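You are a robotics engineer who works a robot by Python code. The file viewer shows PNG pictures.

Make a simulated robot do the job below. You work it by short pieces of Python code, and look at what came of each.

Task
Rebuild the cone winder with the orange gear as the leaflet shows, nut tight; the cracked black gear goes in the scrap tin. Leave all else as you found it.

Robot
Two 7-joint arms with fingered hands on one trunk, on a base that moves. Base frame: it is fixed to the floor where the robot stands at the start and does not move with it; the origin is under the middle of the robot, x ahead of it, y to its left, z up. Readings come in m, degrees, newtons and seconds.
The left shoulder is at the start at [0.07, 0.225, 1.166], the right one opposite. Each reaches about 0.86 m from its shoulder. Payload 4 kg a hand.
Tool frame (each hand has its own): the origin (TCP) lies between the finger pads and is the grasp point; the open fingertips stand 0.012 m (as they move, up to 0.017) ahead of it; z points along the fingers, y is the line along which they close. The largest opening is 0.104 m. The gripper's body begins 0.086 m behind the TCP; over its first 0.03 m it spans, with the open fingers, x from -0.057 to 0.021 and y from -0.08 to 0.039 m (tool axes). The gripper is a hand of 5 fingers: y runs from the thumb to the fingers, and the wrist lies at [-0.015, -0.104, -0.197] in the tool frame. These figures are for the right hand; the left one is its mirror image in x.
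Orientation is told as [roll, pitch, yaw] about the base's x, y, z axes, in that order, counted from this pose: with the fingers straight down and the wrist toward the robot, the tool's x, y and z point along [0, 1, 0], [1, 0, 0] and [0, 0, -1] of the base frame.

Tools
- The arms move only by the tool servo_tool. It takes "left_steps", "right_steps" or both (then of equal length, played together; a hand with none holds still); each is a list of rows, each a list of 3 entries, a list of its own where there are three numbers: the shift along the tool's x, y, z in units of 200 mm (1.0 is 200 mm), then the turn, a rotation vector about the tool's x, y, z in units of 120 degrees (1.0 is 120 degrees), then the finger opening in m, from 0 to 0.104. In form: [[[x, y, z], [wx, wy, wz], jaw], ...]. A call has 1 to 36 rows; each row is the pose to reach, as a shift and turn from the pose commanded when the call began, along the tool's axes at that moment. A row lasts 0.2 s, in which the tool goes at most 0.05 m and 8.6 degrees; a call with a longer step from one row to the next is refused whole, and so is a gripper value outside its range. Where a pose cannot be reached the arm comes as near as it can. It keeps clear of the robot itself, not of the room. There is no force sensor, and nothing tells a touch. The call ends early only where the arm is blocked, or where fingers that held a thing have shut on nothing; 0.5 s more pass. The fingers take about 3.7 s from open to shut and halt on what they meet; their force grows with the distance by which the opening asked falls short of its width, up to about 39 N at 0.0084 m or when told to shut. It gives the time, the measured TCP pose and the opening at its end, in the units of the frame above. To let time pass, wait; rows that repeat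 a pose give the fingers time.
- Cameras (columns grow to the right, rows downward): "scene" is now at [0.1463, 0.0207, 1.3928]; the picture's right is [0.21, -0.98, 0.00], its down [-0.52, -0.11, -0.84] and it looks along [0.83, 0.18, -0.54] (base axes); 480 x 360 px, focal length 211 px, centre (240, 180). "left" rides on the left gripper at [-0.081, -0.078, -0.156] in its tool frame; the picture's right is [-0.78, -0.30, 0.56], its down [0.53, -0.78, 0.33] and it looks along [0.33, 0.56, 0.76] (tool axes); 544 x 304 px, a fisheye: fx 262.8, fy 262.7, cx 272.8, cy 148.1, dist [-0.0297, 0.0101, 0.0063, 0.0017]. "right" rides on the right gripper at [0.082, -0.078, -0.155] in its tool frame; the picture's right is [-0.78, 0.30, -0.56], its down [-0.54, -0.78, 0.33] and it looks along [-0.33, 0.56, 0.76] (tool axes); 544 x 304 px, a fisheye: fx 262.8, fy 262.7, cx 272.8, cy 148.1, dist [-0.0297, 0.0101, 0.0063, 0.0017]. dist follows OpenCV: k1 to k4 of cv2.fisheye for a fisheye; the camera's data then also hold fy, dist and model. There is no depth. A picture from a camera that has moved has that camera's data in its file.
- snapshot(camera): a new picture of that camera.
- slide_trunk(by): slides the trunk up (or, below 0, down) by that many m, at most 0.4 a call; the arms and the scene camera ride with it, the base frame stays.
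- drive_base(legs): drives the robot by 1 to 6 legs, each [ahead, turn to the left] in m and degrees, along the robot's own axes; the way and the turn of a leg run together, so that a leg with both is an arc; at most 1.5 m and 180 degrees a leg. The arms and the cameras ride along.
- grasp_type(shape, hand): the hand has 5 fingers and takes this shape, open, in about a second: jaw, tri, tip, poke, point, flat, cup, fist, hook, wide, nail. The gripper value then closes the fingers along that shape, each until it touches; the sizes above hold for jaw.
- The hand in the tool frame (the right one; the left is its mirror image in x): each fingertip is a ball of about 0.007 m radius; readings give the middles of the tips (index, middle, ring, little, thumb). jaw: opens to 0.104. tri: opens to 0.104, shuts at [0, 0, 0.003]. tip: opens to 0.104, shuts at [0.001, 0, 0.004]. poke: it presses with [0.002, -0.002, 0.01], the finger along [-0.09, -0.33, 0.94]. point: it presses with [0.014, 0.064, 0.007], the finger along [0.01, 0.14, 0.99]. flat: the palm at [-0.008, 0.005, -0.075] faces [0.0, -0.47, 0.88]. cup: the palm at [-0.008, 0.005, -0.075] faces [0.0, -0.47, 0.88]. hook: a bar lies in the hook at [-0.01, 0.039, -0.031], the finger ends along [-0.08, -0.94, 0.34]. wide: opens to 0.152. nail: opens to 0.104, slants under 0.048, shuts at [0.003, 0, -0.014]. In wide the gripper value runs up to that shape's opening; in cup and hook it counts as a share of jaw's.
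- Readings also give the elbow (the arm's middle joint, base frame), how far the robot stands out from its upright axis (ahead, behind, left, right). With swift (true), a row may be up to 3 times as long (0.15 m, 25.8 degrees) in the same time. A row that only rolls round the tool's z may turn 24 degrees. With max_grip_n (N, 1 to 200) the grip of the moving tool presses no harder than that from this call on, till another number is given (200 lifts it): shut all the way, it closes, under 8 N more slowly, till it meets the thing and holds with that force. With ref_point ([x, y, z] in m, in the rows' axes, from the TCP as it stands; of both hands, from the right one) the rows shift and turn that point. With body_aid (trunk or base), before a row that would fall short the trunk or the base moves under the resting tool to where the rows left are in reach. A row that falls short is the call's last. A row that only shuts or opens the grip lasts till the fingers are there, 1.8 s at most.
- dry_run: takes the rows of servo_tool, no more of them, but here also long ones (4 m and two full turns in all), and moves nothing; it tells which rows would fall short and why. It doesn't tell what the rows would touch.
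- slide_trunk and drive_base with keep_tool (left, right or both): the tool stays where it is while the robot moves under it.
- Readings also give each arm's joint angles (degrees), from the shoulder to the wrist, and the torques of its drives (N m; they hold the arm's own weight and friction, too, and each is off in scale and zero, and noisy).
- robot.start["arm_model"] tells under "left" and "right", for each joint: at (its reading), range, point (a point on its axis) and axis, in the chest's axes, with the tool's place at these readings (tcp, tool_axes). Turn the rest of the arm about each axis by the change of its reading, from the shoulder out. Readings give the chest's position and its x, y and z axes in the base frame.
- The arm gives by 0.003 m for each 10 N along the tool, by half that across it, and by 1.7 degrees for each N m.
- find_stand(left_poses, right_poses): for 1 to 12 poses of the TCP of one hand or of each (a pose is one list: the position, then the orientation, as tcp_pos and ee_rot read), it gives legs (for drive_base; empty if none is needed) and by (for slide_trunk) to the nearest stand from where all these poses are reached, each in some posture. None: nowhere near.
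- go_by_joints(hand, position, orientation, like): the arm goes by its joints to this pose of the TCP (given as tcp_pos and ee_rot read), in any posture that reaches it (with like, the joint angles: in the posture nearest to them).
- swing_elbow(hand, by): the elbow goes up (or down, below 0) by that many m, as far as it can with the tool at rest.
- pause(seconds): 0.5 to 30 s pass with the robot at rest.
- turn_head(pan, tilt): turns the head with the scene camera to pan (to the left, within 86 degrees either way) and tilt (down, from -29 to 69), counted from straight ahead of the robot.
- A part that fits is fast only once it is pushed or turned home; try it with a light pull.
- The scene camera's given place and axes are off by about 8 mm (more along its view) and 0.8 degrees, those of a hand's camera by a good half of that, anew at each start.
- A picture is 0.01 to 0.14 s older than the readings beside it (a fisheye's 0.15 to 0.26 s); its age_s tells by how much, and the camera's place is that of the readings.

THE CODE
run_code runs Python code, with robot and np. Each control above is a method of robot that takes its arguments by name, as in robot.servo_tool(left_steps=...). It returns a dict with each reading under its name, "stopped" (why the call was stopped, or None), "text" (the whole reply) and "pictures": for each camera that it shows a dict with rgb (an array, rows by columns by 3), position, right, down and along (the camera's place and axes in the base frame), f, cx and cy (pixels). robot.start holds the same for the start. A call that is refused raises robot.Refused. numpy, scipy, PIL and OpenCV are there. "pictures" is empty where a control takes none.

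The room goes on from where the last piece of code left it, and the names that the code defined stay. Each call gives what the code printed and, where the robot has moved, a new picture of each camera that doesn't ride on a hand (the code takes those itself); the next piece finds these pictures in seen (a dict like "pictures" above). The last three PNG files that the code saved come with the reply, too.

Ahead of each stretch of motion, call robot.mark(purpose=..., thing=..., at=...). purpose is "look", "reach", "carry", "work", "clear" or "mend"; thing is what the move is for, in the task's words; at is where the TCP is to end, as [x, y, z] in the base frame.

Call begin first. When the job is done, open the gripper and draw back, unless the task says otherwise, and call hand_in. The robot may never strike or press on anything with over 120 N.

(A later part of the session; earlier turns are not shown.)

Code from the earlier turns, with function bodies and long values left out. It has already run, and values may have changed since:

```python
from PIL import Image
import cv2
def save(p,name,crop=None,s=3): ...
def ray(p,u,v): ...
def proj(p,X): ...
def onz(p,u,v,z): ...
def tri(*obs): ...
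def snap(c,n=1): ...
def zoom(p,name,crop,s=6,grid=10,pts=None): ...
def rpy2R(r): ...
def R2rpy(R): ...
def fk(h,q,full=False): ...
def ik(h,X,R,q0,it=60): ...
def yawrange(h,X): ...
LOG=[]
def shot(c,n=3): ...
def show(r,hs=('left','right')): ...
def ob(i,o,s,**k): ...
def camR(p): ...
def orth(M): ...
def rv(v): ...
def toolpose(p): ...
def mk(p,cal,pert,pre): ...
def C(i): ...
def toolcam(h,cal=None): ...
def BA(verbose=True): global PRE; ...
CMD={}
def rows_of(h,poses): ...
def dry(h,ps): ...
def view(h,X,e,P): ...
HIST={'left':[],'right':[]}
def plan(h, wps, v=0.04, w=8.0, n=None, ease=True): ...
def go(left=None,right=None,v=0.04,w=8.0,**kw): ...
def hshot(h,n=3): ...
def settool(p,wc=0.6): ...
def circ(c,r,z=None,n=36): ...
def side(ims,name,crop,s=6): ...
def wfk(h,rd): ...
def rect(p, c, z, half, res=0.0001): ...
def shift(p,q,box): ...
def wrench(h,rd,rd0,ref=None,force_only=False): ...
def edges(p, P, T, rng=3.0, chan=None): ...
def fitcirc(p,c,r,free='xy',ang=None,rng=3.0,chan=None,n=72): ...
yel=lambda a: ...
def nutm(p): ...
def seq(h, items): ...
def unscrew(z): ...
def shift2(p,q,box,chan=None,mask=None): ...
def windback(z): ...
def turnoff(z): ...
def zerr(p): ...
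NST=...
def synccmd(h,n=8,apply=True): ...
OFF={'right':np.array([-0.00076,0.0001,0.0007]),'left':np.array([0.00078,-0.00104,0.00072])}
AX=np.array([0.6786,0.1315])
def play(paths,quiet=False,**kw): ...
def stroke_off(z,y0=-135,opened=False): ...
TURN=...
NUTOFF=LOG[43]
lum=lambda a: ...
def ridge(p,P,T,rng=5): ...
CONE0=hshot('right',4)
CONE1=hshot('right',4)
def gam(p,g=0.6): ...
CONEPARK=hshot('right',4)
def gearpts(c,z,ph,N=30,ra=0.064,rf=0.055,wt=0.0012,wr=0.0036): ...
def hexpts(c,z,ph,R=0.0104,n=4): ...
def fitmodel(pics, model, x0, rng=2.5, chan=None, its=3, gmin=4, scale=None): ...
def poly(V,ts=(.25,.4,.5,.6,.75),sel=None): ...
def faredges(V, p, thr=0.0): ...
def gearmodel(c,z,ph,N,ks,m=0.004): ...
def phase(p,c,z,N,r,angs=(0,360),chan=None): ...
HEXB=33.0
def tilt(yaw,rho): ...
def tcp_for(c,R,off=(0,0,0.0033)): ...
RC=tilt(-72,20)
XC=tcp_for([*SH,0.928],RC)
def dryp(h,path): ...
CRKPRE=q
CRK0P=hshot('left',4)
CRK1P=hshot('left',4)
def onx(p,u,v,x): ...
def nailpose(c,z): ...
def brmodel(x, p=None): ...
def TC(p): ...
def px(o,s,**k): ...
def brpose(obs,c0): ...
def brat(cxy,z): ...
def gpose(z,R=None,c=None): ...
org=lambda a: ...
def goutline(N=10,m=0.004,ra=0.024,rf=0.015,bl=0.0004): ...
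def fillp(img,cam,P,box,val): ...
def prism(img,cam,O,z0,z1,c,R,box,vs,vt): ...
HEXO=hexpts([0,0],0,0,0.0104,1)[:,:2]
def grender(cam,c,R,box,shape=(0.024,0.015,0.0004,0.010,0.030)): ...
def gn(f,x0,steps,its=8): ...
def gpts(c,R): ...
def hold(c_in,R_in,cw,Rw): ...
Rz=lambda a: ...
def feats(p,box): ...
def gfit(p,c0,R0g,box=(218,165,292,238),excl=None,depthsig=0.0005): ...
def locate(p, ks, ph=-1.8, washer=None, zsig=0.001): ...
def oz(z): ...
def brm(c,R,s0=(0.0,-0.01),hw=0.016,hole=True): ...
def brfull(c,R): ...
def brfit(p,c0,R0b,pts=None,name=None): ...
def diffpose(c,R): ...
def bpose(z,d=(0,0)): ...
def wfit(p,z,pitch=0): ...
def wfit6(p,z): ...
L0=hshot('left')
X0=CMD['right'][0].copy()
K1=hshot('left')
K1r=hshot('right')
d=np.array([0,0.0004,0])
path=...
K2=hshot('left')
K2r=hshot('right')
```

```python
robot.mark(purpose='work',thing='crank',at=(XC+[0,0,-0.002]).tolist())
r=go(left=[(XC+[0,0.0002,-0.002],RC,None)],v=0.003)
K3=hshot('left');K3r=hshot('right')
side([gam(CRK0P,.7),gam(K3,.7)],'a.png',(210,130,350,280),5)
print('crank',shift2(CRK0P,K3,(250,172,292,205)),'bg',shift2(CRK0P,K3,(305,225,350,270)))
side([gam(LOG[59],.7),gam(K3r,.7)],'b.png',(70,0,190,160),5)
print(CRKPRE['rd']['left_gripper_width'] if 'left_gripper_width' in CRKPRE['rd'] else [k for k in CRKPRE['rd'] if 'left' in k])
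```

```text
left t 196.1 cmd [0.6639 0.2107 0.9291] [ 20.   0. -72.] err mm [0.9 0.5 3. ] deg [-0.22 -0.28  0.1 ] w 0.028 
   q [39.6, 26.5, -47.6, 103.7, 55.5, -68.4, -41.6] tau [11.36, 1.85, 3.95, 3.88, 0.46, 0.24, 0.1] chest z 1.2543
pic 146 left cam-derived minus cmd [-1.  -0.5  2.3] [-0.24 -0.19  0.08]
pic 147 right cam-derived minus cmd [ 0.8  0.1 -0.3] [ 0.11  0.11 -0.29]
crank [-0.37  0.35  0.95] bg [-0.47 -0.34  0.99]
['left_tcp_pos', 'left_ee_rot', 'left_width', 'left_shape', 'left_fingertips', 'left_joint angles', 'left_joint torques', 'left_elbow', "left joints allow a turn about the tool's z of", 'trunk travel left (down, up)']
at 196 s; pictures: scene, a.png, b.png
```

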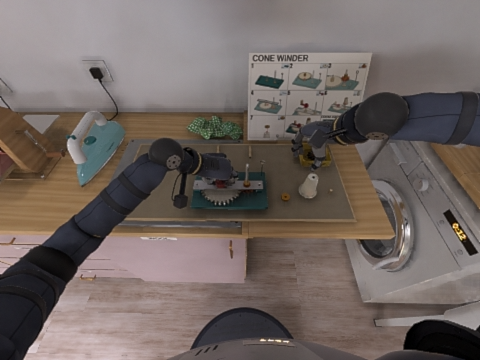

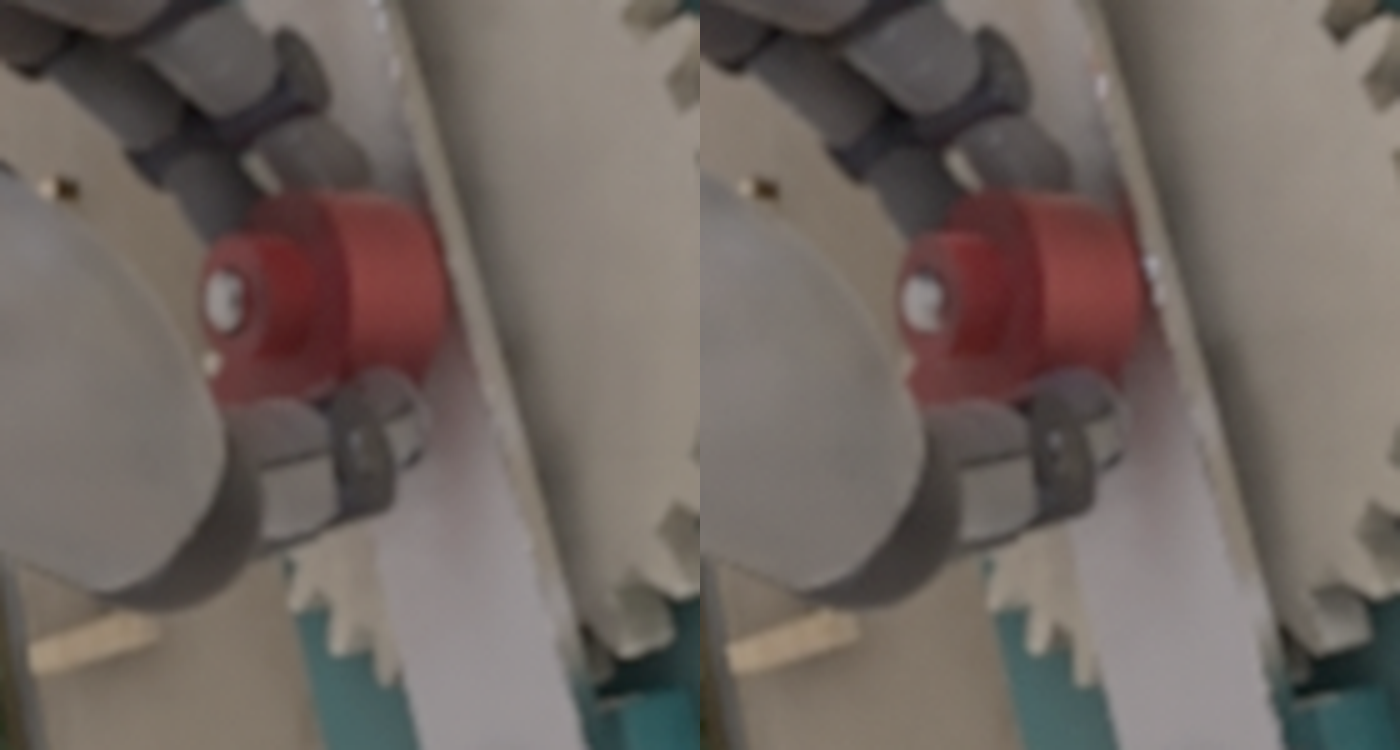

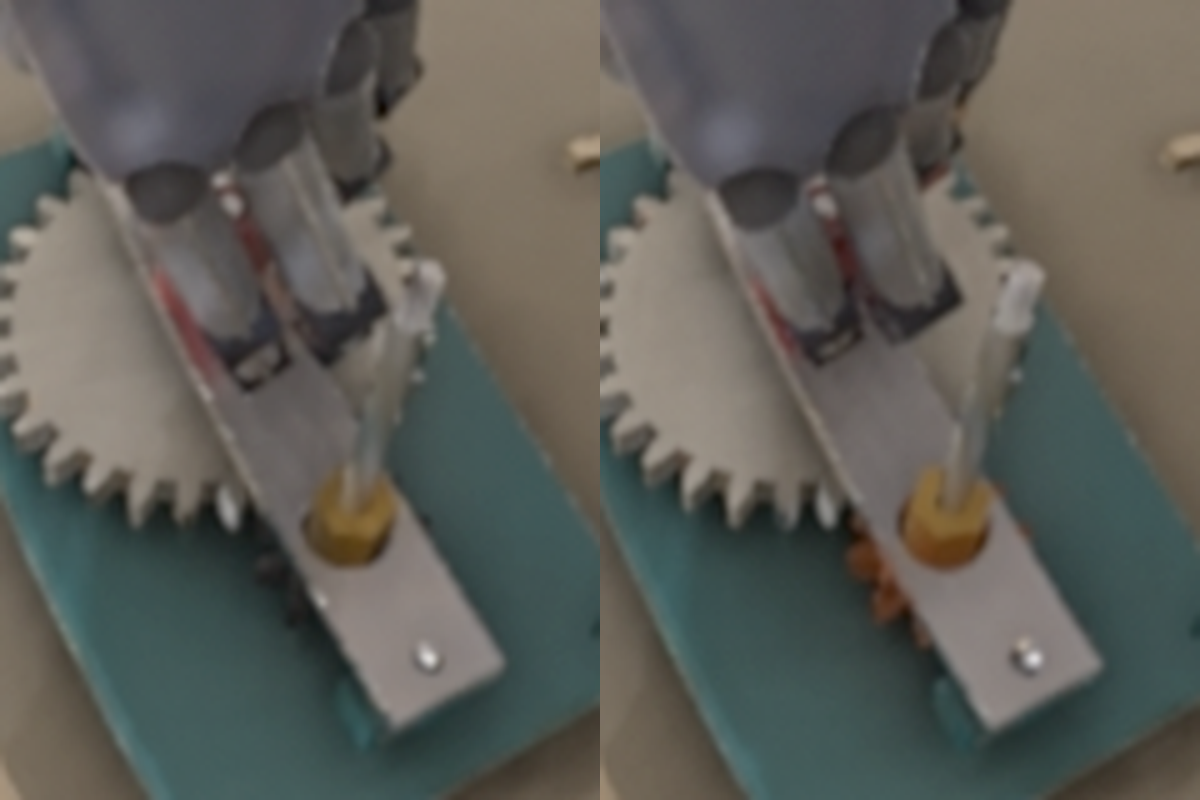

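```python
print(CRKPRE['rd']['left_width'])
for p in LOG[:62]:
    rd=p['rd'];h=p['cam']
    if h!='scene': print(p['id'],h,np.round(rd[h+'_tcp_pos'],4),np.round(rd[h+'_ee_rot'],1),rd[h+'_width'],'| L',np.round(rd['left_tcp_pos'],3),'t',rd.get('time'))
print([ (n,globals()[n]['id']) for n in ('CONE0','CONE1','CONEPARK','NUTPARK')],NUTOFF,OFF,TURN,NST)
save(K3,'a.png',s=2.5)
save(LOG[64],'b.png',s=2.5)
```

```text
0.0487
Traceback (most recent call last):
  File "code107", line 4, in <module>
    if h!='scene': print(p['id'],h,np.round(rd[h+'_tcp_pos'],4),np.round(rd[h+'_ee_rot'],1),rd[h+'_width'],'| L',np.round(rd['left_tcp_pos'],3),'t',rd.get('time'))
                                            ~~^^^^^^^^^^^^^^
KeyError: 'left_tcp_pos'
at 196 s; pictures: none, as the robot has not moved
```

```python
for p in LOG[:62]:
    rd=p.get('rd',{});h=p['cam']
    if h!='scene' and h+'_tcp_pos' in rd: print(p['id'],h,np.round(rd[h+'_tcp_pos'],4),np.round(rd[h+'_ee_rot'],1),rd[h+'_width'],'| L',np.round(rd['left_tcp_pos'],3),'t',rd.get('time'))
print([ (n,globals()[n]['id']) for n in ('CONE0','CONE1','CONEPARK','NUTPARK')],NUTOFF,OFF,TURN,NST)
save(K3,'a.png',s=2.5)
save(LOG[64],'b.png',s=2.5)
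```

```text
10 right [0.6588 0.1451 1.1507] [  0.3   0.  -18.1] 0.1022 | L [0.483 0.459 1.132] t None
11 left [0.4829 0.4593 1.1317] [  0.2   0.2 -25. ] 0.1037 | L [0.483 0.459 1.132] t None
12 right [0.6711 0.1345 1.1007] [ -0.1   0.2 -64.8] 0.075 | L [0.571 0.419 1.071] t None
13 left [0.5709 0.4186 1.0707] [  0.   -0.1 -70. ] 0.1037 | L [0.571 0.419 1.071] t None
14 right [0.6789 0.131  1.0457] [  -0.1   -0.1 -107.7] 0.0489 | L [0.571 0.419 1.071] t None
15 right [0.6769 0.1327 1.0071] [  -0.1   -0.1 -107.6] 0.0245 | L [0.571 0.419 1.071] t None
16 left [0.5707 0.419  1.071 ] [  0.   -0.1 -69.9] 0.1037 | L [0.571 0.419 1.071] t None
17 right [0.6764 0.1321 1.0088] [  0.   -0.1 -88.2] 0.02 | L [0.57  0.419 1.071] t None
18 left [0.5705 0.4187 1.0712] [  0.   -0.1 -69.9] 0.1037 | L [0.57  0.419 1.071] t None
19 right [0.6732 0.1343 1.0096] [ 0.  -0.2 70. ] 0.02 | L [0.568 0.418 1.07 ] t None
20 left [0.5676 0.4183 1.0704] [  0.   -0.1 -69.9] 0.1037 | L [0.568 0.418 1.07 ] t None
21 right [0.6783 0.1322 1.0087] [-0.1 -0.1 69.9] 0.0459 | L [0.57  0.419 1.071] t None
22 right [0.6765 0.1315 1.0109] [   0.2   -0.2 -108.2] 0.0459 | L [0.569 0.419 1.071] t None
23 left [0.5694 0.419  1.0712] [  0.   -0.1 -69.9] 0.1037 | L [0.569 0.419 1.071] t None
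24 right [0.6797 0.1319 1.0103] [   0.1   -0.3 -107.8] 0.0206 | L [0.57  0.419 1.071] t None
25 right [0.6796 0.1306 1.0109] [ 0.   0.1 70.2] 0.0195 | L [0.57  0.418 1.072] t None
26 left [0.5697 0.4183 1.0715] [  0.   -0.1 -69.9] 0.1037 | L [0.57  0.418 1.072] t None
27 right [0.6783 0.1313 1.0117] [ 0.1  0.2 70.1] 0.0195 | L [0.57  0.418 1.071] t None
28 left [0.5701 0.4184 1.0713] [  0.   -0.1 -69.9] 0.1037 | L [0.57  0.418 1.071] t None
29 right [0.6779 0.131  1.0106] [  -0.1   -0.2 -108.3] 0.0401 | L [0.57  0.419 1.071] t None
30 right [0.6788 0.1309 1.0115] [ 0.2  0.2 70.1] 0.0197 | L [0.571 0.419 1.07 ] t None
31 left [0.571  0.4192 1.07  ] [ -0.1  -0.1 -69.9] 0.1037 | L [0.571 0.419 1.07 ] t None
32 right [0.6789 0.1306 1.0114] [   0.    -0.3 -108.1] 0.0396 | L [0.57  0.418 1.071] t None
33 left [0.5699 0.4184 1.0712] [  0.   -0.1 -69.9] 0.1037 | L [0.57  0.418 1.071] t None
34 right [0.6782 0.1319 1.0129] [ 0.3 -0.1 70.1] 0.0195 | L [0.572 0.419 1.07 ] t None
35 left [0.5718 0.4193 1.0703] [  0.   -0.1 -69.9] 0.1037 | L [0.572 0.419 1.07 ] t None
36 right [0.6794 0.1302 1.0106] [   0.2    0.  -108.2] 0.0393 | L [0.57  0.418 1.072] t None
37 right [0.6793 0.1305 1.0131] [ 0.2  0.2 70. ] 0.0201 | L [0.57  0.418 1.072] t None
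38 right [0.6796 0.1332 1.0125] [   0.3   -0.2 -108.1] 0.04 | L [0.57  0.418 1.072] t None
39 right [0.6781 0.1319 1.0132] [ 0.1 -0.1 70. ] 0.0199 | L [0.571 0.418 1.071] t None
40 right [0.6788 0.1313 1.0132] [-0.2 -0.1 76.8] 0.0392 | L [0.57  0.418 1.072] t None
41 right [0.6795 0.1314 1.0138] [ 0.4  0.1 69.8] 0.0199 | L [0.57  0.418 1.072] t None
42 right [0.6792 0.1311 1.014 ] [ 0.   0.2 70.1] 0.0212 | L [0.571 0.418 1.071] t None
43 right [0.6778 0.131  1.0173] [ 0.1 -0.3 69.8] 0.0235 | L [0.57  0.418 1.072] t None
44 right [ 0.6668 -0.0019  0.9246] [ 0.1  0.1 50.1] 0.0192 | L [0.57  0.418 1.072] t None
45 left [0.5699 0.4177 1.0718] [  0.   -0.1 -69.9] 0.1037 | L [0.57  0.418 1.072] t None
46 right [0.6688 0.0005 0.8921] [ 0.1  0.2 49.9] 0.0197 | L [0.569 0.418 1.071] t None
47 right [0.6688 0.0005 0.8917] [ 0.1  0.1 50. ] 0.0502 | L [0.569 0.418 1.071] t None
48 right [0.6774 0.1317 1.0386] [ 0.1 -0.1 34.8] 0.0549 | L [0.57  0.419 1.07 ] t None
49 right [0.6784 0.1299 0.9888] [ 0.1 -0.2 34.9] 0.0281 | L [0.57  0.419 1.069] t None
50 right [0.6786 0.1315 1.0086] [ 0.1 -0.2 34.9] 0.027 | L [0.57  0.418 1.069] t None
51 left [0.5698 0.4183 1.0693] [  0.   -0.1 -69.9] 0.1037 | L [0.57  0.418 1.069] t None
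52 right [0.6793 0.1314 1.091 ] [ 0.1 -0.2 34.9] 0.0267 | L [0.57  0.418 1.069] t None
53 left [0.57   0.4185 1.0692] [  0.   -0.1 -69.9] 0.1037 | L [0.57  0.418 1.069] t None
54 right [ 0.7052 -0.0613  0.949 ] [ 0.  -0.4 34.9] 0.0279 | L [0.57  0.418 1.072] t None
55 right [ 0.705  -0.0622  0.9481] [ 0.1 -0.2 34.9] 0.0519 | L [0.57  0.419 1.071] t None
56 left [0.6612 0.2284 0.9958] [ 20.   0. -72.] 0.0497 | L [0.661 0.228 0.996] t None
57 right [ 0.6953 -0.0195  1.0401] [ 0.1 -0.2 34.9] 0.0523 | L [0.661 0.228 0.996] t None
58 left [0.6649 0.209  0.9314] [ 20.1  -0.3 -72. ] 0.0487 | L [0.665 0.209 0.931] t None
59 right [ 0.6954 -0.0199  1.04  ] [ 0.1 -0.2 34.9] 0.0523 | L [0.665 0.209 0.931] t None
60 left [0.6646 0.2106 0.9302] [ 20.1  -0.3 -72. ] 0.0262 | L [0.665 0.211 0.93 ] t None
61 left [0.664  0.2098 0.966 ] [ 20.1  -0.1 -72.2] 0.0264 | L [0.664 0.21  0.966] t None
[('CONE0', 49), ('CONE1', 52), ('CONEPARK', 55), ('NUTPARK', 47)] {'position': array([0.5757, 0.0852, 1.1712]), 'right': array([0.8314, 0.0074, 0.5556]), 'down': array([ 0.2323, -0.913 , -0.3354]), 'along': array([ 0.5048,  0.4079, -0.7608]), 'f': 262.8, 'cx': 272.8, 'cy': 148.1, 'fy': 262.7, 'dist': array([-0.0297,  0.0101,  0.0063,  0.0017]), 'model': 'fisheye', 'age_s': 0.199, 'rgb': array([[[0, 0, 0],
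        [0, 0, 0],
        [0, 0, 0],
        ...,
        [0, 0, 0],
        [0, 0, 0],
        [0, 0, 0]],

       [[0, 0, 0],
        [0, 0, 0],
        [0, 0, 0],
        ...,
        [0, 0, 0],
        [0, 0, 0],
        [0, 0, 0]],

       [[0, 0, 0],
        [0, 0, 0],
        [0, 0, 0],
        ...,
        [1, 0, 0],
        [0, 0, 0],
        [0, 0, 0]],

       ...,

       [[0, 0, 0],
        [0, 0, 0],
        [1, 0, 0],
        ...,
        [0, 0, 0],
        [0, 0, 0],
        [1, 1, 0]],

       [[0, 0, 0],
        [0, 0, 0],
        [0, 0, 0],
        ...,
        [1, 1, 1],
        [1, 0, 0],
        [0, 0, 0]],

       [[0, 1, 1],
        [0, 0, 0],
        [0, 0, 0],
        ...,
        [0, 0, 0],
        [0, 0, 1],
        [0, 0, 1]]], shape=(304, 544, 3), dtype=uint8), 'cam': 'right', 'rd': {'stopped': None, 'clock': 81.1, 'left_tcp_pos': [0.5702, 0.4181, 1.0715], 'left_ee_rot': [0.0, -0.1, -69.9], 'left_width': 0.1037, 'left_shape': 'jaw', 'left_fingertips': [[-0.0056, 0.058, 0.0032], [0.0105, 0.0589, 0.0036], [0.0279, 0.0603, -0.0002], [0.0432, 0.0562, -0.019], [-0.0004, -0.0588, 0.0023]], 'left_joint angles': [43.3, 49.7, -26.0, 99.1, 94.2, -94.1, -50.0], 'left_joint torques': [13.59, 6.58, 6.3, 2.4, 0.52, 0.56, 0.03], 'left_elbow': [0.2698, 0.5605, 1.1384], 'right_tcp_pos': [0.6778, 0.131, 1.0173], 'right_ee_rot': [0.1, -0.3, 69.8], 'right_width': 0.0235, 'right_shape': 'tri', 'right_fingertips': [[0.0089, 0.0176, 0.0027], [-0.0093, 0.0167, 0.0035], [-0.025, -0.004, -0.0646], [-0.0367, -0.0053, -0.0707], [0.0001, -0.0171, 0.0018]], 'right_joint angles': [110.7, 30.5, -130.5, 106.8, -98.9, 22.0, -152.0], 'right_joint torques': [23.21, -2.7, 4.59, -1.8, -0.44, -0.97, 0.15], 'right_elbow': [0.6008, -0.2325, 1.3773], "right joints allow a turn about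 the tool's z of": [0.0, 0.0], 'trunk travel left (down, up)': [-0.781, 0.159], 'robot x, y, heading': [0.1657, 0.044, 15.0], 'stands out': [0.582, 0.27, 0.551, 0.456], 'chest position': [0.165, 0.0448, 1.2875], 'chest axes': [[0.9655, 0.2605, -0.0003], [-0.2605, 0.9655, -0.0001], [0.0003, 0.0002, 1.0]], 'head pan, tilt': [-5.1, 52.1]}, 'id': 43, 'cmd': (array([0.6786, 0.1315, 1.0173]), array([[-0.9397,  0.342 ,  0.    ],
       [ 0.342 ,  0.9397,  0.    ],
       [ 0.    ,  0.    , -1.    ]]))} {'right': array([-0.0008,  0.0001,  0.0007]), 'left': array([ 0.0008, -0.001 ,  0.0007])} 1683 6
at 196 s; pictures: a.png, b.png
```

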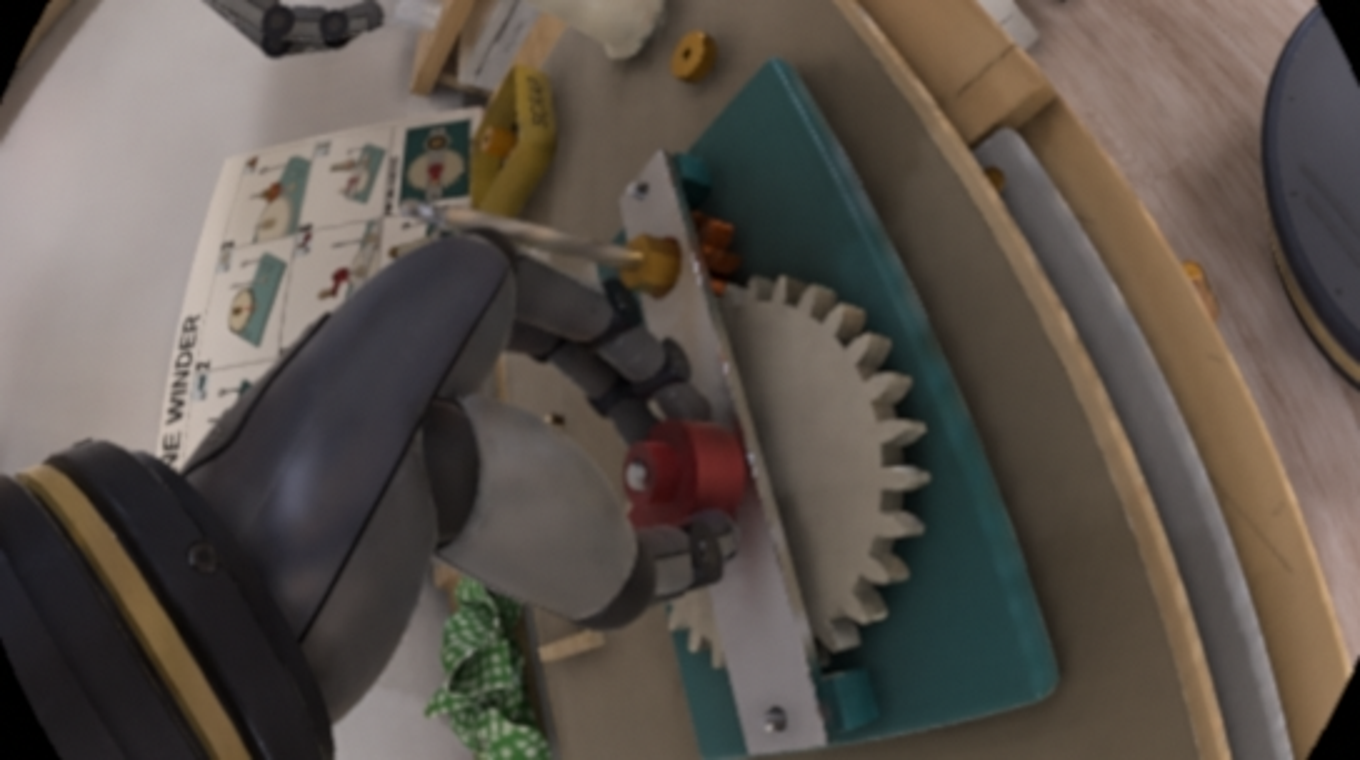

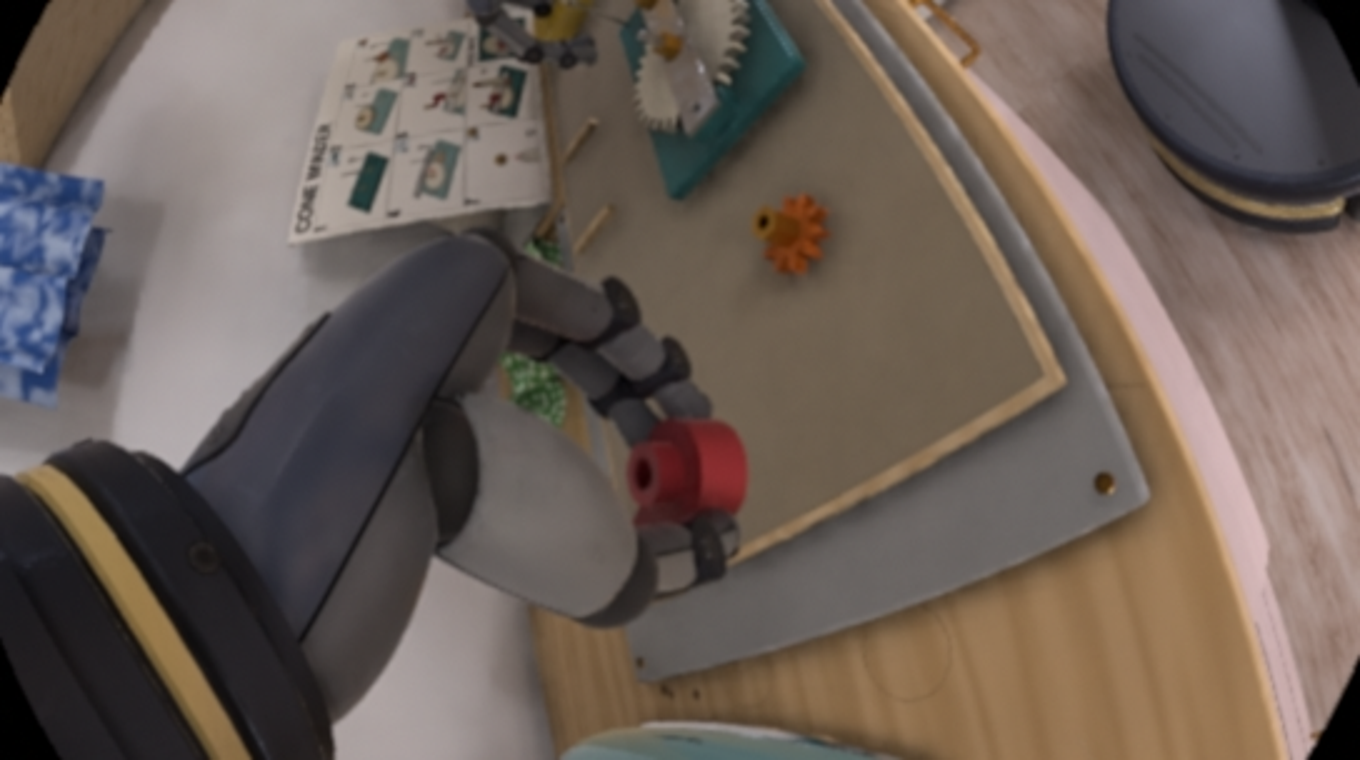

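```python
print('cone',shift2(LOG[59],K3r,(196,218,228,268)),'nut',shift2(LOG[59],K3r,(156,192,186,224)),'base',shift2(LOG[59],K3r,(100,160,140,192)))
robot.mark(purpose='clear',thing='crank',at=[0.570,0.419,1.071])
r=play({'left':seq('left',[([(XC,RC,0.044)],dict()),([(XC+[0,0.002,0.03],RC,None),(XC+[-0.003,0.018,0.065],RC,None)],dict(v=0.018))])},quiet=True)
robot.mark(purpose='reach',thing='cone',at=[0.705,-0.062,0.9488])
r=go(left=[([0.64,0.28,1.03],RC,None),([0.570,0.419,1.071],-70,None)],
     right=[([0.705,-0.061,0.995],35,0.052),([0.705,-0.062,0.9488],35,0.052)],v=0.025)
CN0=hshot('right');L1=hshot('left')
side([gam(CONEPARK,.8),gam(CN0,.8)],'a.png',(170,130,310,270),5)
side([gam(LOG[53],.8),gam(L1,.8)],'b.png',(190,0,330,130),5)
save(L1,'c.png',s=2.5)
```

```text
cone [0.04 0.08 1.  ] nut [-0.15 -0.19  0.92] base [-0.37  0.08  0.97]
left t 200.6 cmd [0.57  0.419 1.071] [  0.   0. -70.] err mm [0.6 0.5 0.7] deg [ 0.03 -0.09 -0.  ] w 0.0433 
   q [48.6, 50.7, -27.5, 99.1, 97.1, -96.0, -47.3] tau [13.46, 6.29, 5.88, 1.81, 0.34, 0.52, 0.02] chest z 1.2525
right t 200.6 cmd [ 0.705  -0.062   0.9488] [ 0.  0. 35.] err mm [ 1.4 -0.1 -1.3] deg [ 0.14 -0.02 -0.3 ] w 0.0501 
   q [100.2, 64.9, -123.6, 120.2, -132.1, 40.4, -123.2] tau [16.87, -2.95, 4.01, -0.76, -0.9, -0.31, 0.06] chest z 1.2525
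pic 148 right cam-derived minus cmd [ 1.  -0.8 -0.8] [ 0.02  0.02 -0.29]
pic 149 left cam-derived minus cmd [-1.5 -0.3  0.6] [ 0.16 -0.09  0.09]
at 201 s; pictures: scene, a.png, b.png, c.png
```

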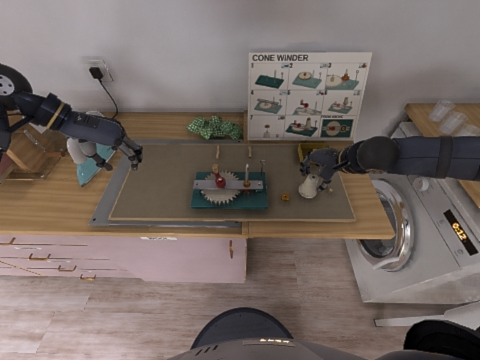

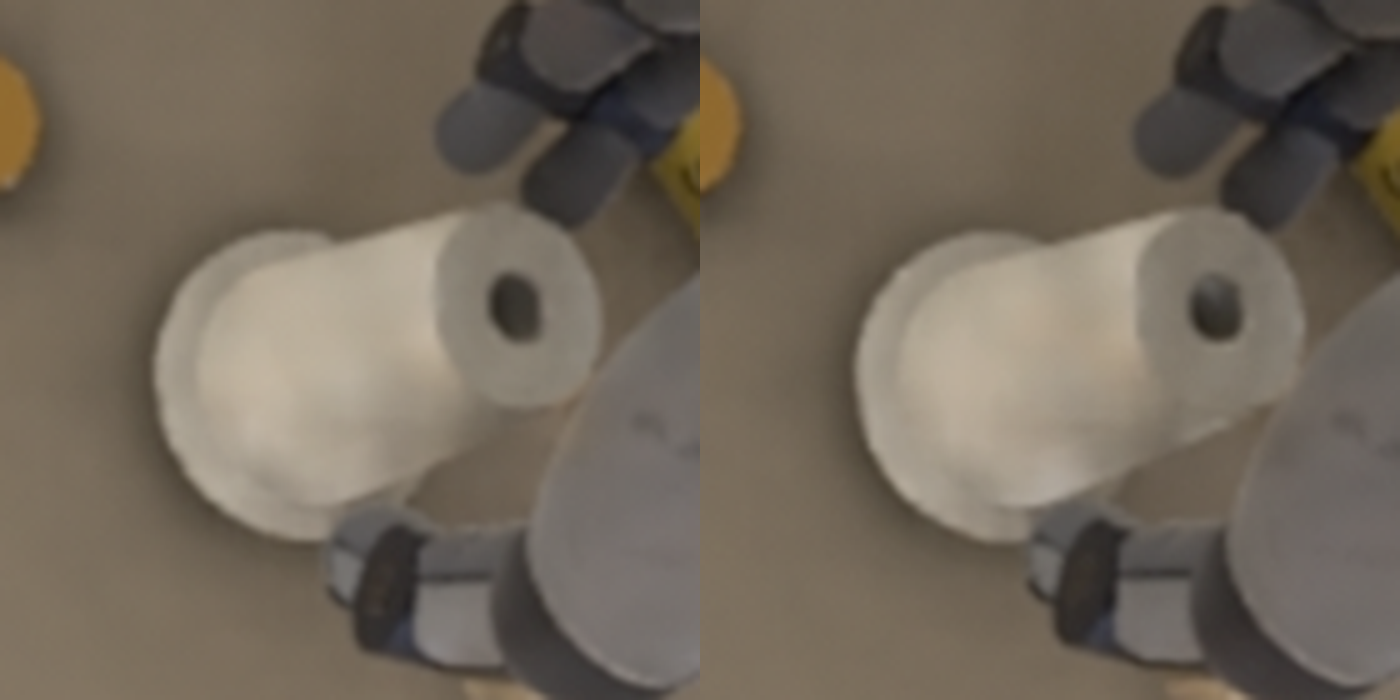

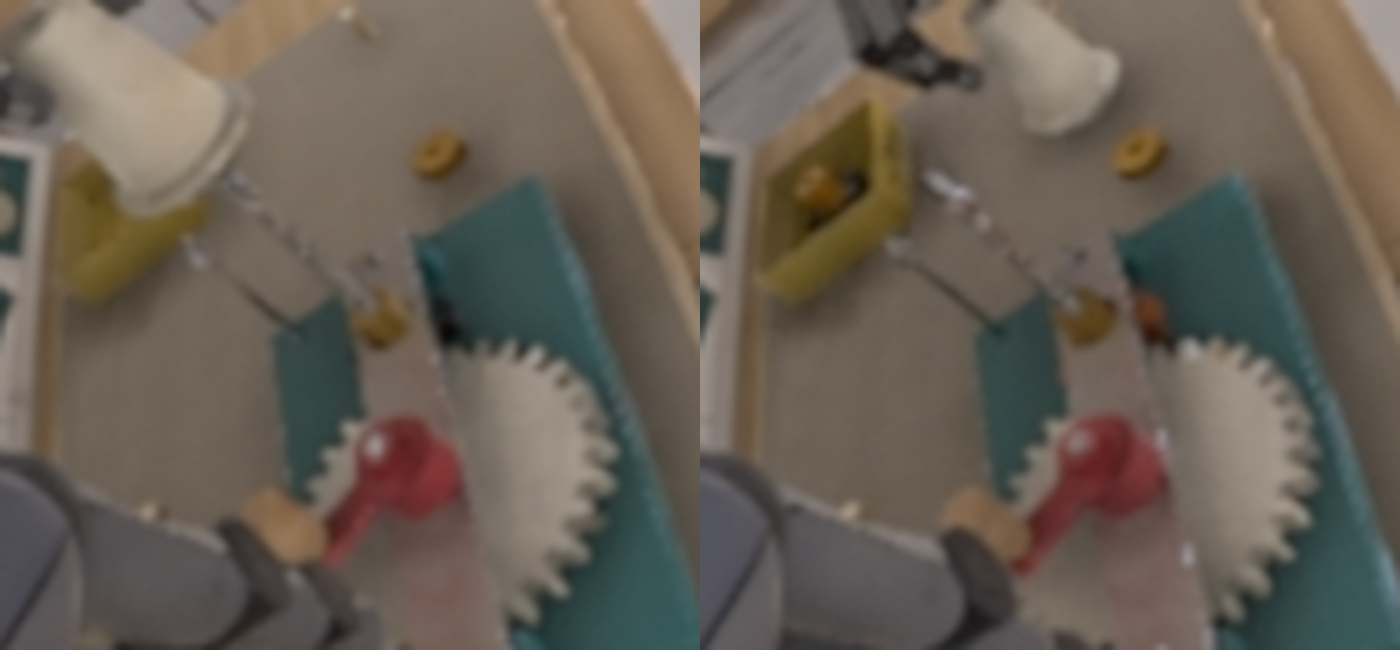

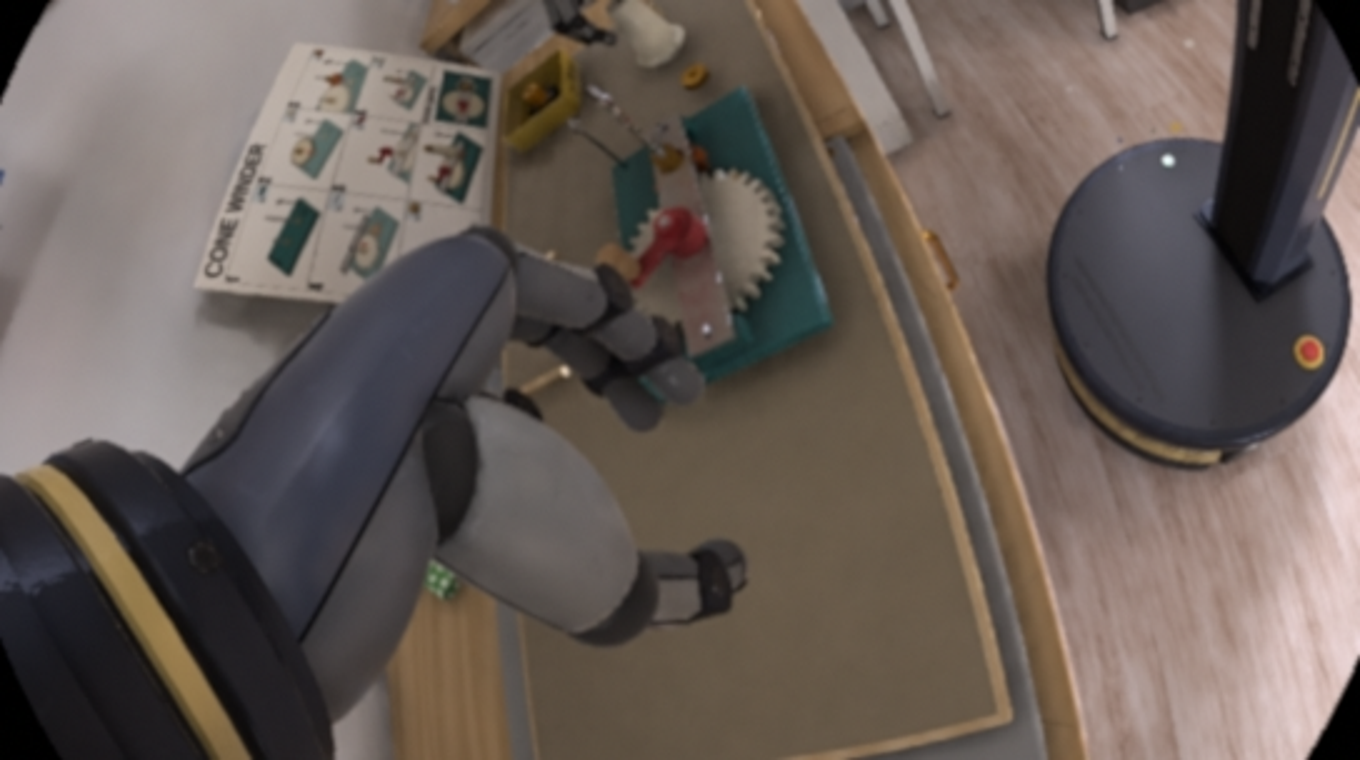

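```python
print(HEXO,HEXB)
settool(K3r,.4);P59=LOG[59];settool(P59,.4)
a=[rect(gam(C(p),.7),AX,0.929,0.02,0.0001) for p in (P59,K3r)]+[rect(gam(C(p),.7),AX,0.929,0.02,0.0001) for p in (CRK1P,K1)]
Image.fromarray(np.hstack(a)).save('a.png')
path=plan('right',[([0.705,-0.062,1.0],35,None),([0.695,0.02,1.085],44,None),([AX[0],AX[1],1.092],53,None),([AX[0],AX[1],0.988],53,None),([AX[0],AX[1],0.988],-30,None),([AX[0],AX[1],0.988],-147,None)],v=0.05,w=20)
dryp('right',path)
```

```text
[[ 0.0104  0.    ]
 [ 0.0052  0.009 ]
 [-0.0052  0.009 ]
 [-0.0104  0.    ]
 [-0.0052 -0.009 ]
 [ 0.0052 -0.009 ]] 33.0
right hand would fall short: row 19 (row 19: joint 7 at its end (1 is at the shoulder); short by 0.0 m and 136.0 degrees; another posture of the arm reaches the last pose; with body_aid the robot looks for a place from which the rows are in reach)
at 201 s; pictures: scene, a.png
```

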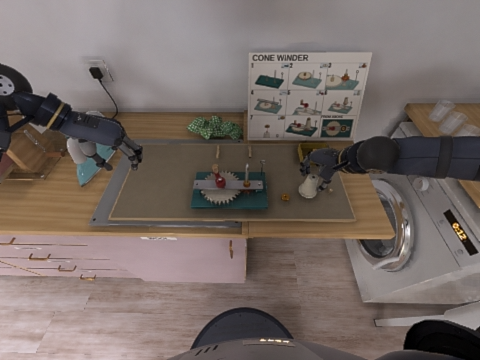

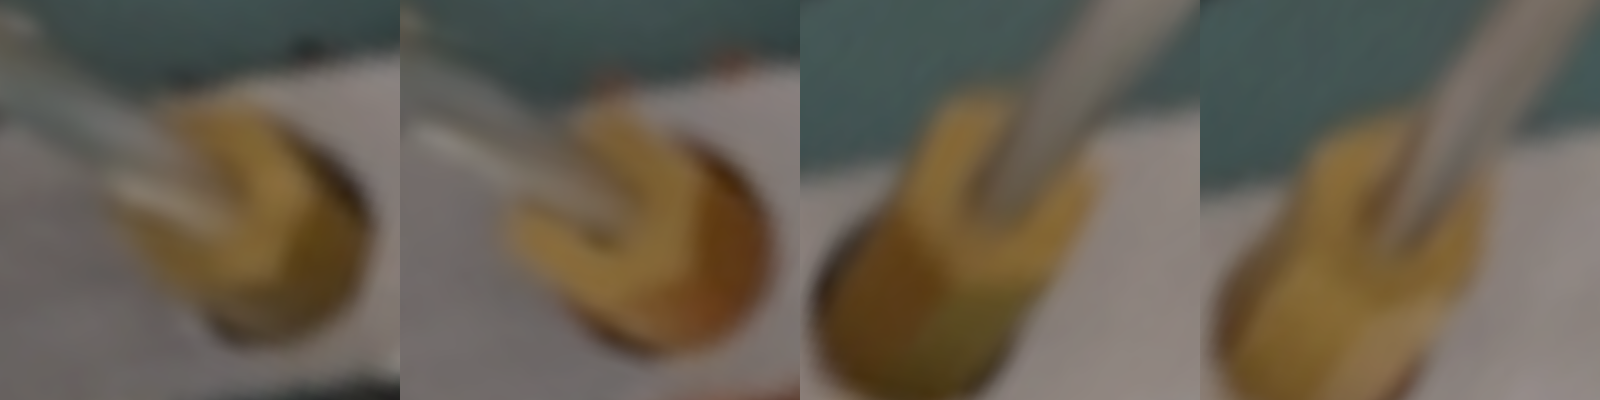

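```python
def hexfit(p,ph0,sides,z=0.929,c=AX):
    def model(x,q):
        a=np.radians(x[2]+60*np.arange(8));V=np.stack([c[0]+x[0]+0.0104*np.cos(a),c[1]+x[1]+0.0104*np.sin(a),np.full(8,z)],1)
        P=[V[i]+(V[i+1]-V[i])*t for i in sides for t in np.linspace(.15,.85,8)];T=[(V[i+1]-V[i])/0.0104 for i in sides for t in range(8)]
        return np.array(P),np.array(T)
    x,e,n=fitmodel([C(p)],model,[0,0,ph0],rng=1.8,gmin=1.5);return x[2].round(1),(x[:2]*1e3).round(1),e,n
def hexview(p,ph,z=0.929,c=AX,g=.7):
    im=rect(gam(C(p),g),c,z,0.017,0.0001).copy()
    for q in hexpts(c,z,ph,n=1): cv2.circle(im,(int(170-(q[1]-c[1])*1e4),int(170-(q[0]-c[0])*1e4)),2,(0,255,255),-1)
    return im
for p in (K1r,K2r,LOG[57],LOG[62],K1,K2,K3,CRK0P,CRK1P,LOG[56],CONE1): settool(p,.4)
r1=[hexview(p,33) for p in (LOG[57],LOG[62],CRK0P,CONE1)]
r2=[hexview(p,57) for p in (K1r,K2r,K3,K2)]
Image.fromarray(np.vstack([np.hstack(r1),np.hstack(r2)])).save('a.png')
```

```text
at 201 s; pictures: a.png
```

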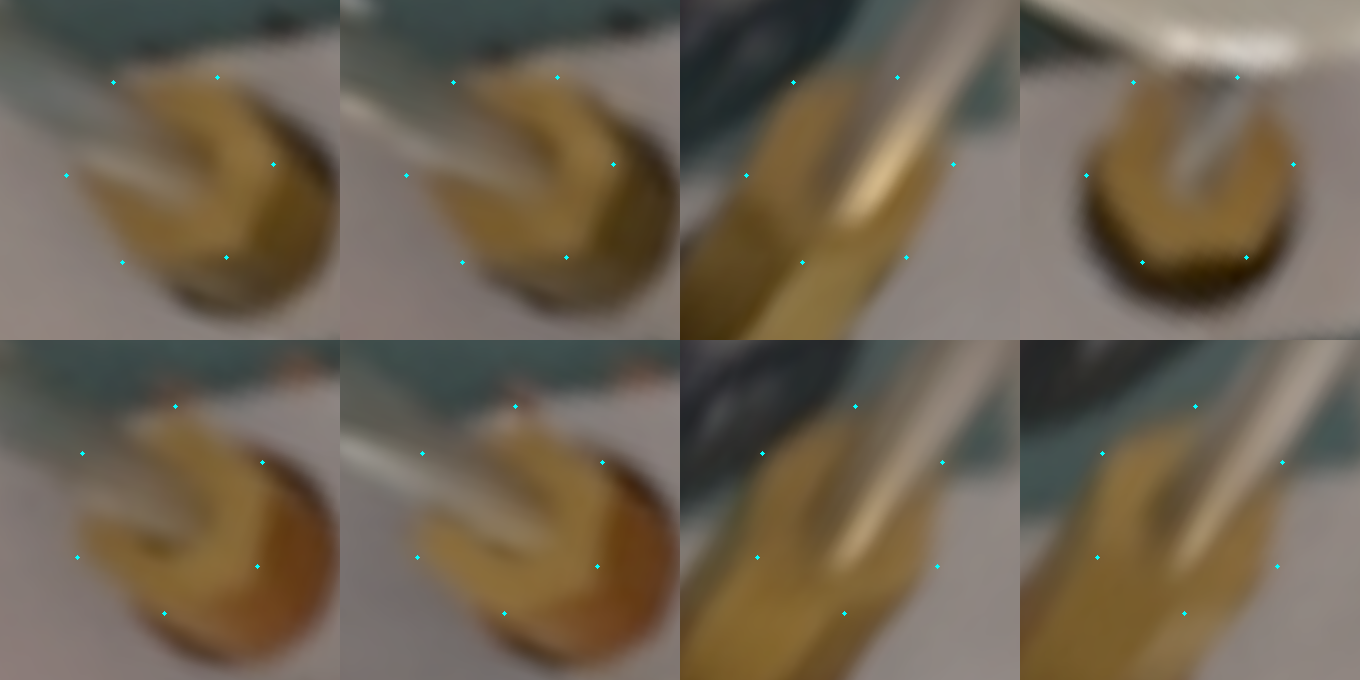

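```python
r=go(right=[(None,None,0.020)],max_grip_n=14)
CN1=hshot('right')
print(shift2(CONE0,CN1,(255,170,290,212)))
assert 0.024<r['right_width']<0.032
robot.mark(purpose='carry',thing='cone',at=[AX[0],AX[1],0.988])
path=seq('right',[([([0.705,-0.062,0.975],35,None)],dict(v=0.013,ease=False)),([([0.703,-0.045,1.03],38,None),([0.694,0.02,1.083],45,None),([0.685,0.085,1.096],52,None),([AX[0],AX[1],1.094],56,None),([AX[0],AX[1],1.086],56,None)],dict(v=0.026))])
r=play({'right':path})
CN2=hshot('right');L2=hshot('left');settool(CN2,.4)
side([gam(CONE1,.8),gam(CN2,.8)],'a.png',(170,130,310,270),5)
side([gam(LOG[53],.8),gam(L2,.8)],'b.png',(180,0,290,90),6)
Image.fromarray(np.hstack([hexview(CONE1,33),hexview(CN2,54)])).resize((1360,680)).save('c.png')
print('top',shift2(CONE1,CN2,(262,178,286,208)),shift2(CONE0,CN2,(262,178,286,208)))
```

```text
right t 201.9 cmd [ 0.705  -0.062   0.9488] [ 0.  0. 35.] err mm [ 1.5  0.1 -1.2] deg [ 0.14 -0.02 -0.3 ] w 0.0292 
   q [100.2, 64.9, -123.6, 120.2, -132.2, 40.4, -123.1] tau [16.54, -2.51, 4.06, -0.71, -0.9, -0.33, 0.05] chest z 1.2525
pic 150 right cam-derived minus cmd [ 1.1 -0.6 -0.6] [ 0.01  0.   -0.29]
[ 8.47 -0.99  0.48]
right t 205.4 cmd [0.6786 0.1315 1.086 ] [ 0.  0. 56.] err mm [0.8 0.6 0.7] deg [-0.08  0.06 -0.1 ] w 0.0271 
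   q [112.4, 36.5, -112.0, 111.6, -100.3, 45.6, -138.4] tau [21.77, -1.29, 4.5, -2.54, -0.94, -0.63, 0.09] chest z 1.2557
pic 151 right cam-derived minus cmd [ 1.8 -0.9 -0.8] [-0.23 -0.05 -0.24]
pic 152 left cam-derived minus cmd [-1.5 -0.5  0.3] [ 0.19 -0.06  0.1 ]
top [2.7  0.47 0.98] None
at 205 s; pictures: scene, a.png, b.png, c.png
```

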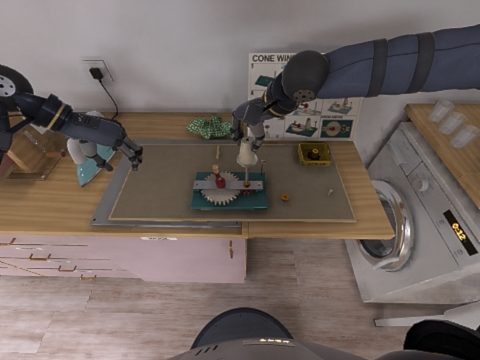

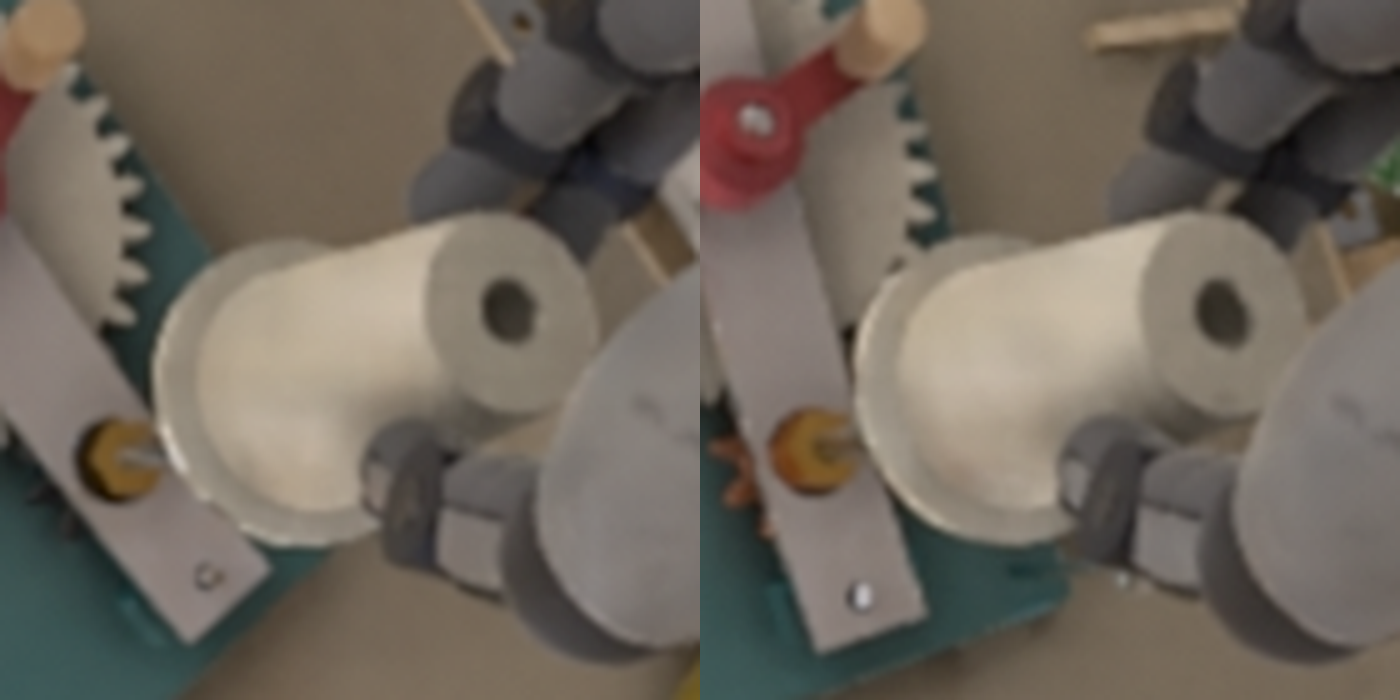

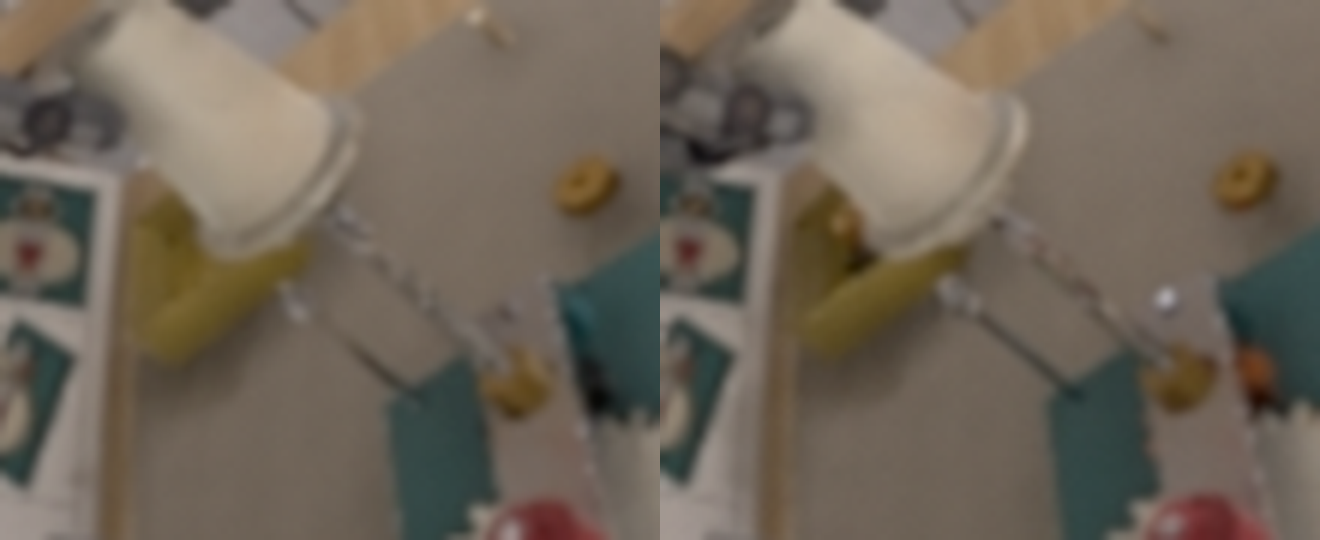

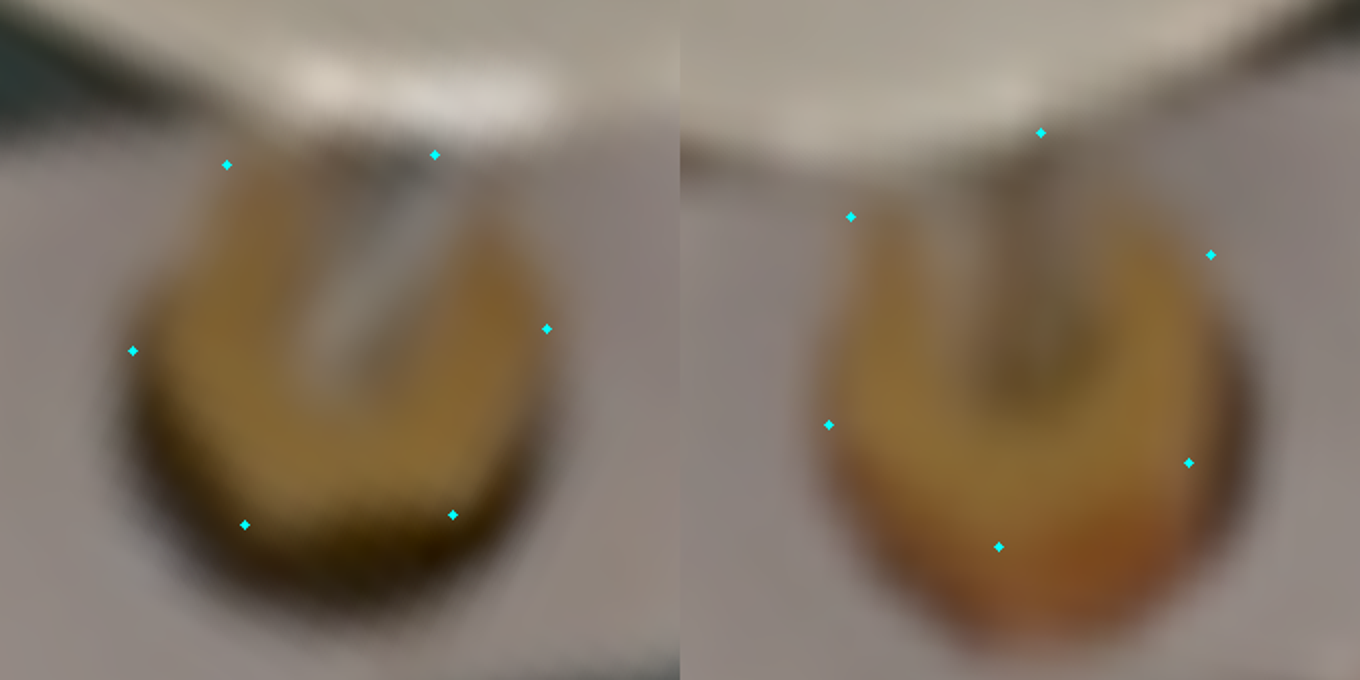

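```python
def conefit(p,name=None,dz0=0.0):
    cam=TC(p)
    def model(x,q):
        R=rv([x[3],x[4],0]);c=np.array([x[0],x[1],-0.013+x[2]])
        P=[];T=[]
        for r,h,ang in ((0.0145,0,np.arange(0,360,8)),(0.028,0.069,np.arange(-140,60,5))):
            a=np.radians(ang);P.append(np.c_[r*np.cos(a),r*np.sin(a),0*a+h]);T.append(np.c_[-np.sin(a),np.cos(a),0*a])
        return c+np.vstack(P)@R.T,np.vstack(T)@R.T
    x,e,n=fitmodel([cam],model,[0,0,dz0,0,0],rng=3.5,its=5)
    R=rv([x[3],x[4],0]);c=np.array([x[0],x[1],-0.013+x[2]])
    print(p['id'],'top',(c*1e3).round(2),'bore low',((c+R@[0,0,0.072])*1e3).round(2),'tilt',np.degrees(x[3:]).round(2),e,n)
    if name: zoom(gam(cam,.8),name,(190,160,300,250),10,10,model(x,cam)[0])
    return c,R
conefit(CONE0);conefit(LOG[50]);conefit(CONE1,'a.png');conefit(CN0);conefit(CN1);cc,Rc_=conefit(CN2,'b.png')
s=shot('scene');zoom(s,'c.png',(225,125,270,195),14)
for p in (CONE1,CN2):
    locate(p,[-3,-2,-1,0,1,12,13,14,15,16,17,18,19,20])
```

```text
49 top [ -0.42   2.4  -11.26] bore low [ 0.53  1.26 60.72] tilt [0.91 0.76] 0.2 72
50 top [ -0.75   2.36 -10.07] bore low [-0.38  0.66 61.91] tilt [1.35 0.29] 0.19 81
52 top [ -0.55   1.99 -10.85] bore low [-0.15  0.43 61.13] tilt [1.24 0.32] 0.19 80
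148 top [ -0.81   1.98 -12.54] bore low [ 0.27  1.35 59.45] tilt [0.5  0.86] 0.2 79
150 top [ -1.08   2.52 -12.85] bore low [-1.17  0.76 59.13] tilt [ 1.4  -0.07] 0.19 84
151 top [ -1.84   2.19 -12.16] bore low [ 0.66  0.51 59.78] tilt [1.33 1.99] 0.2 82
hand minus aim, mm [ 0.95  0.28 -0.8 ] gear phase -1.97 res 0.1 84
hand minus aim, mm [ 1.28 -0.02 -0.02] gear phase -2.24 res 0.11 75
at 205 s; pictures: a.png, b.png, c.png
```

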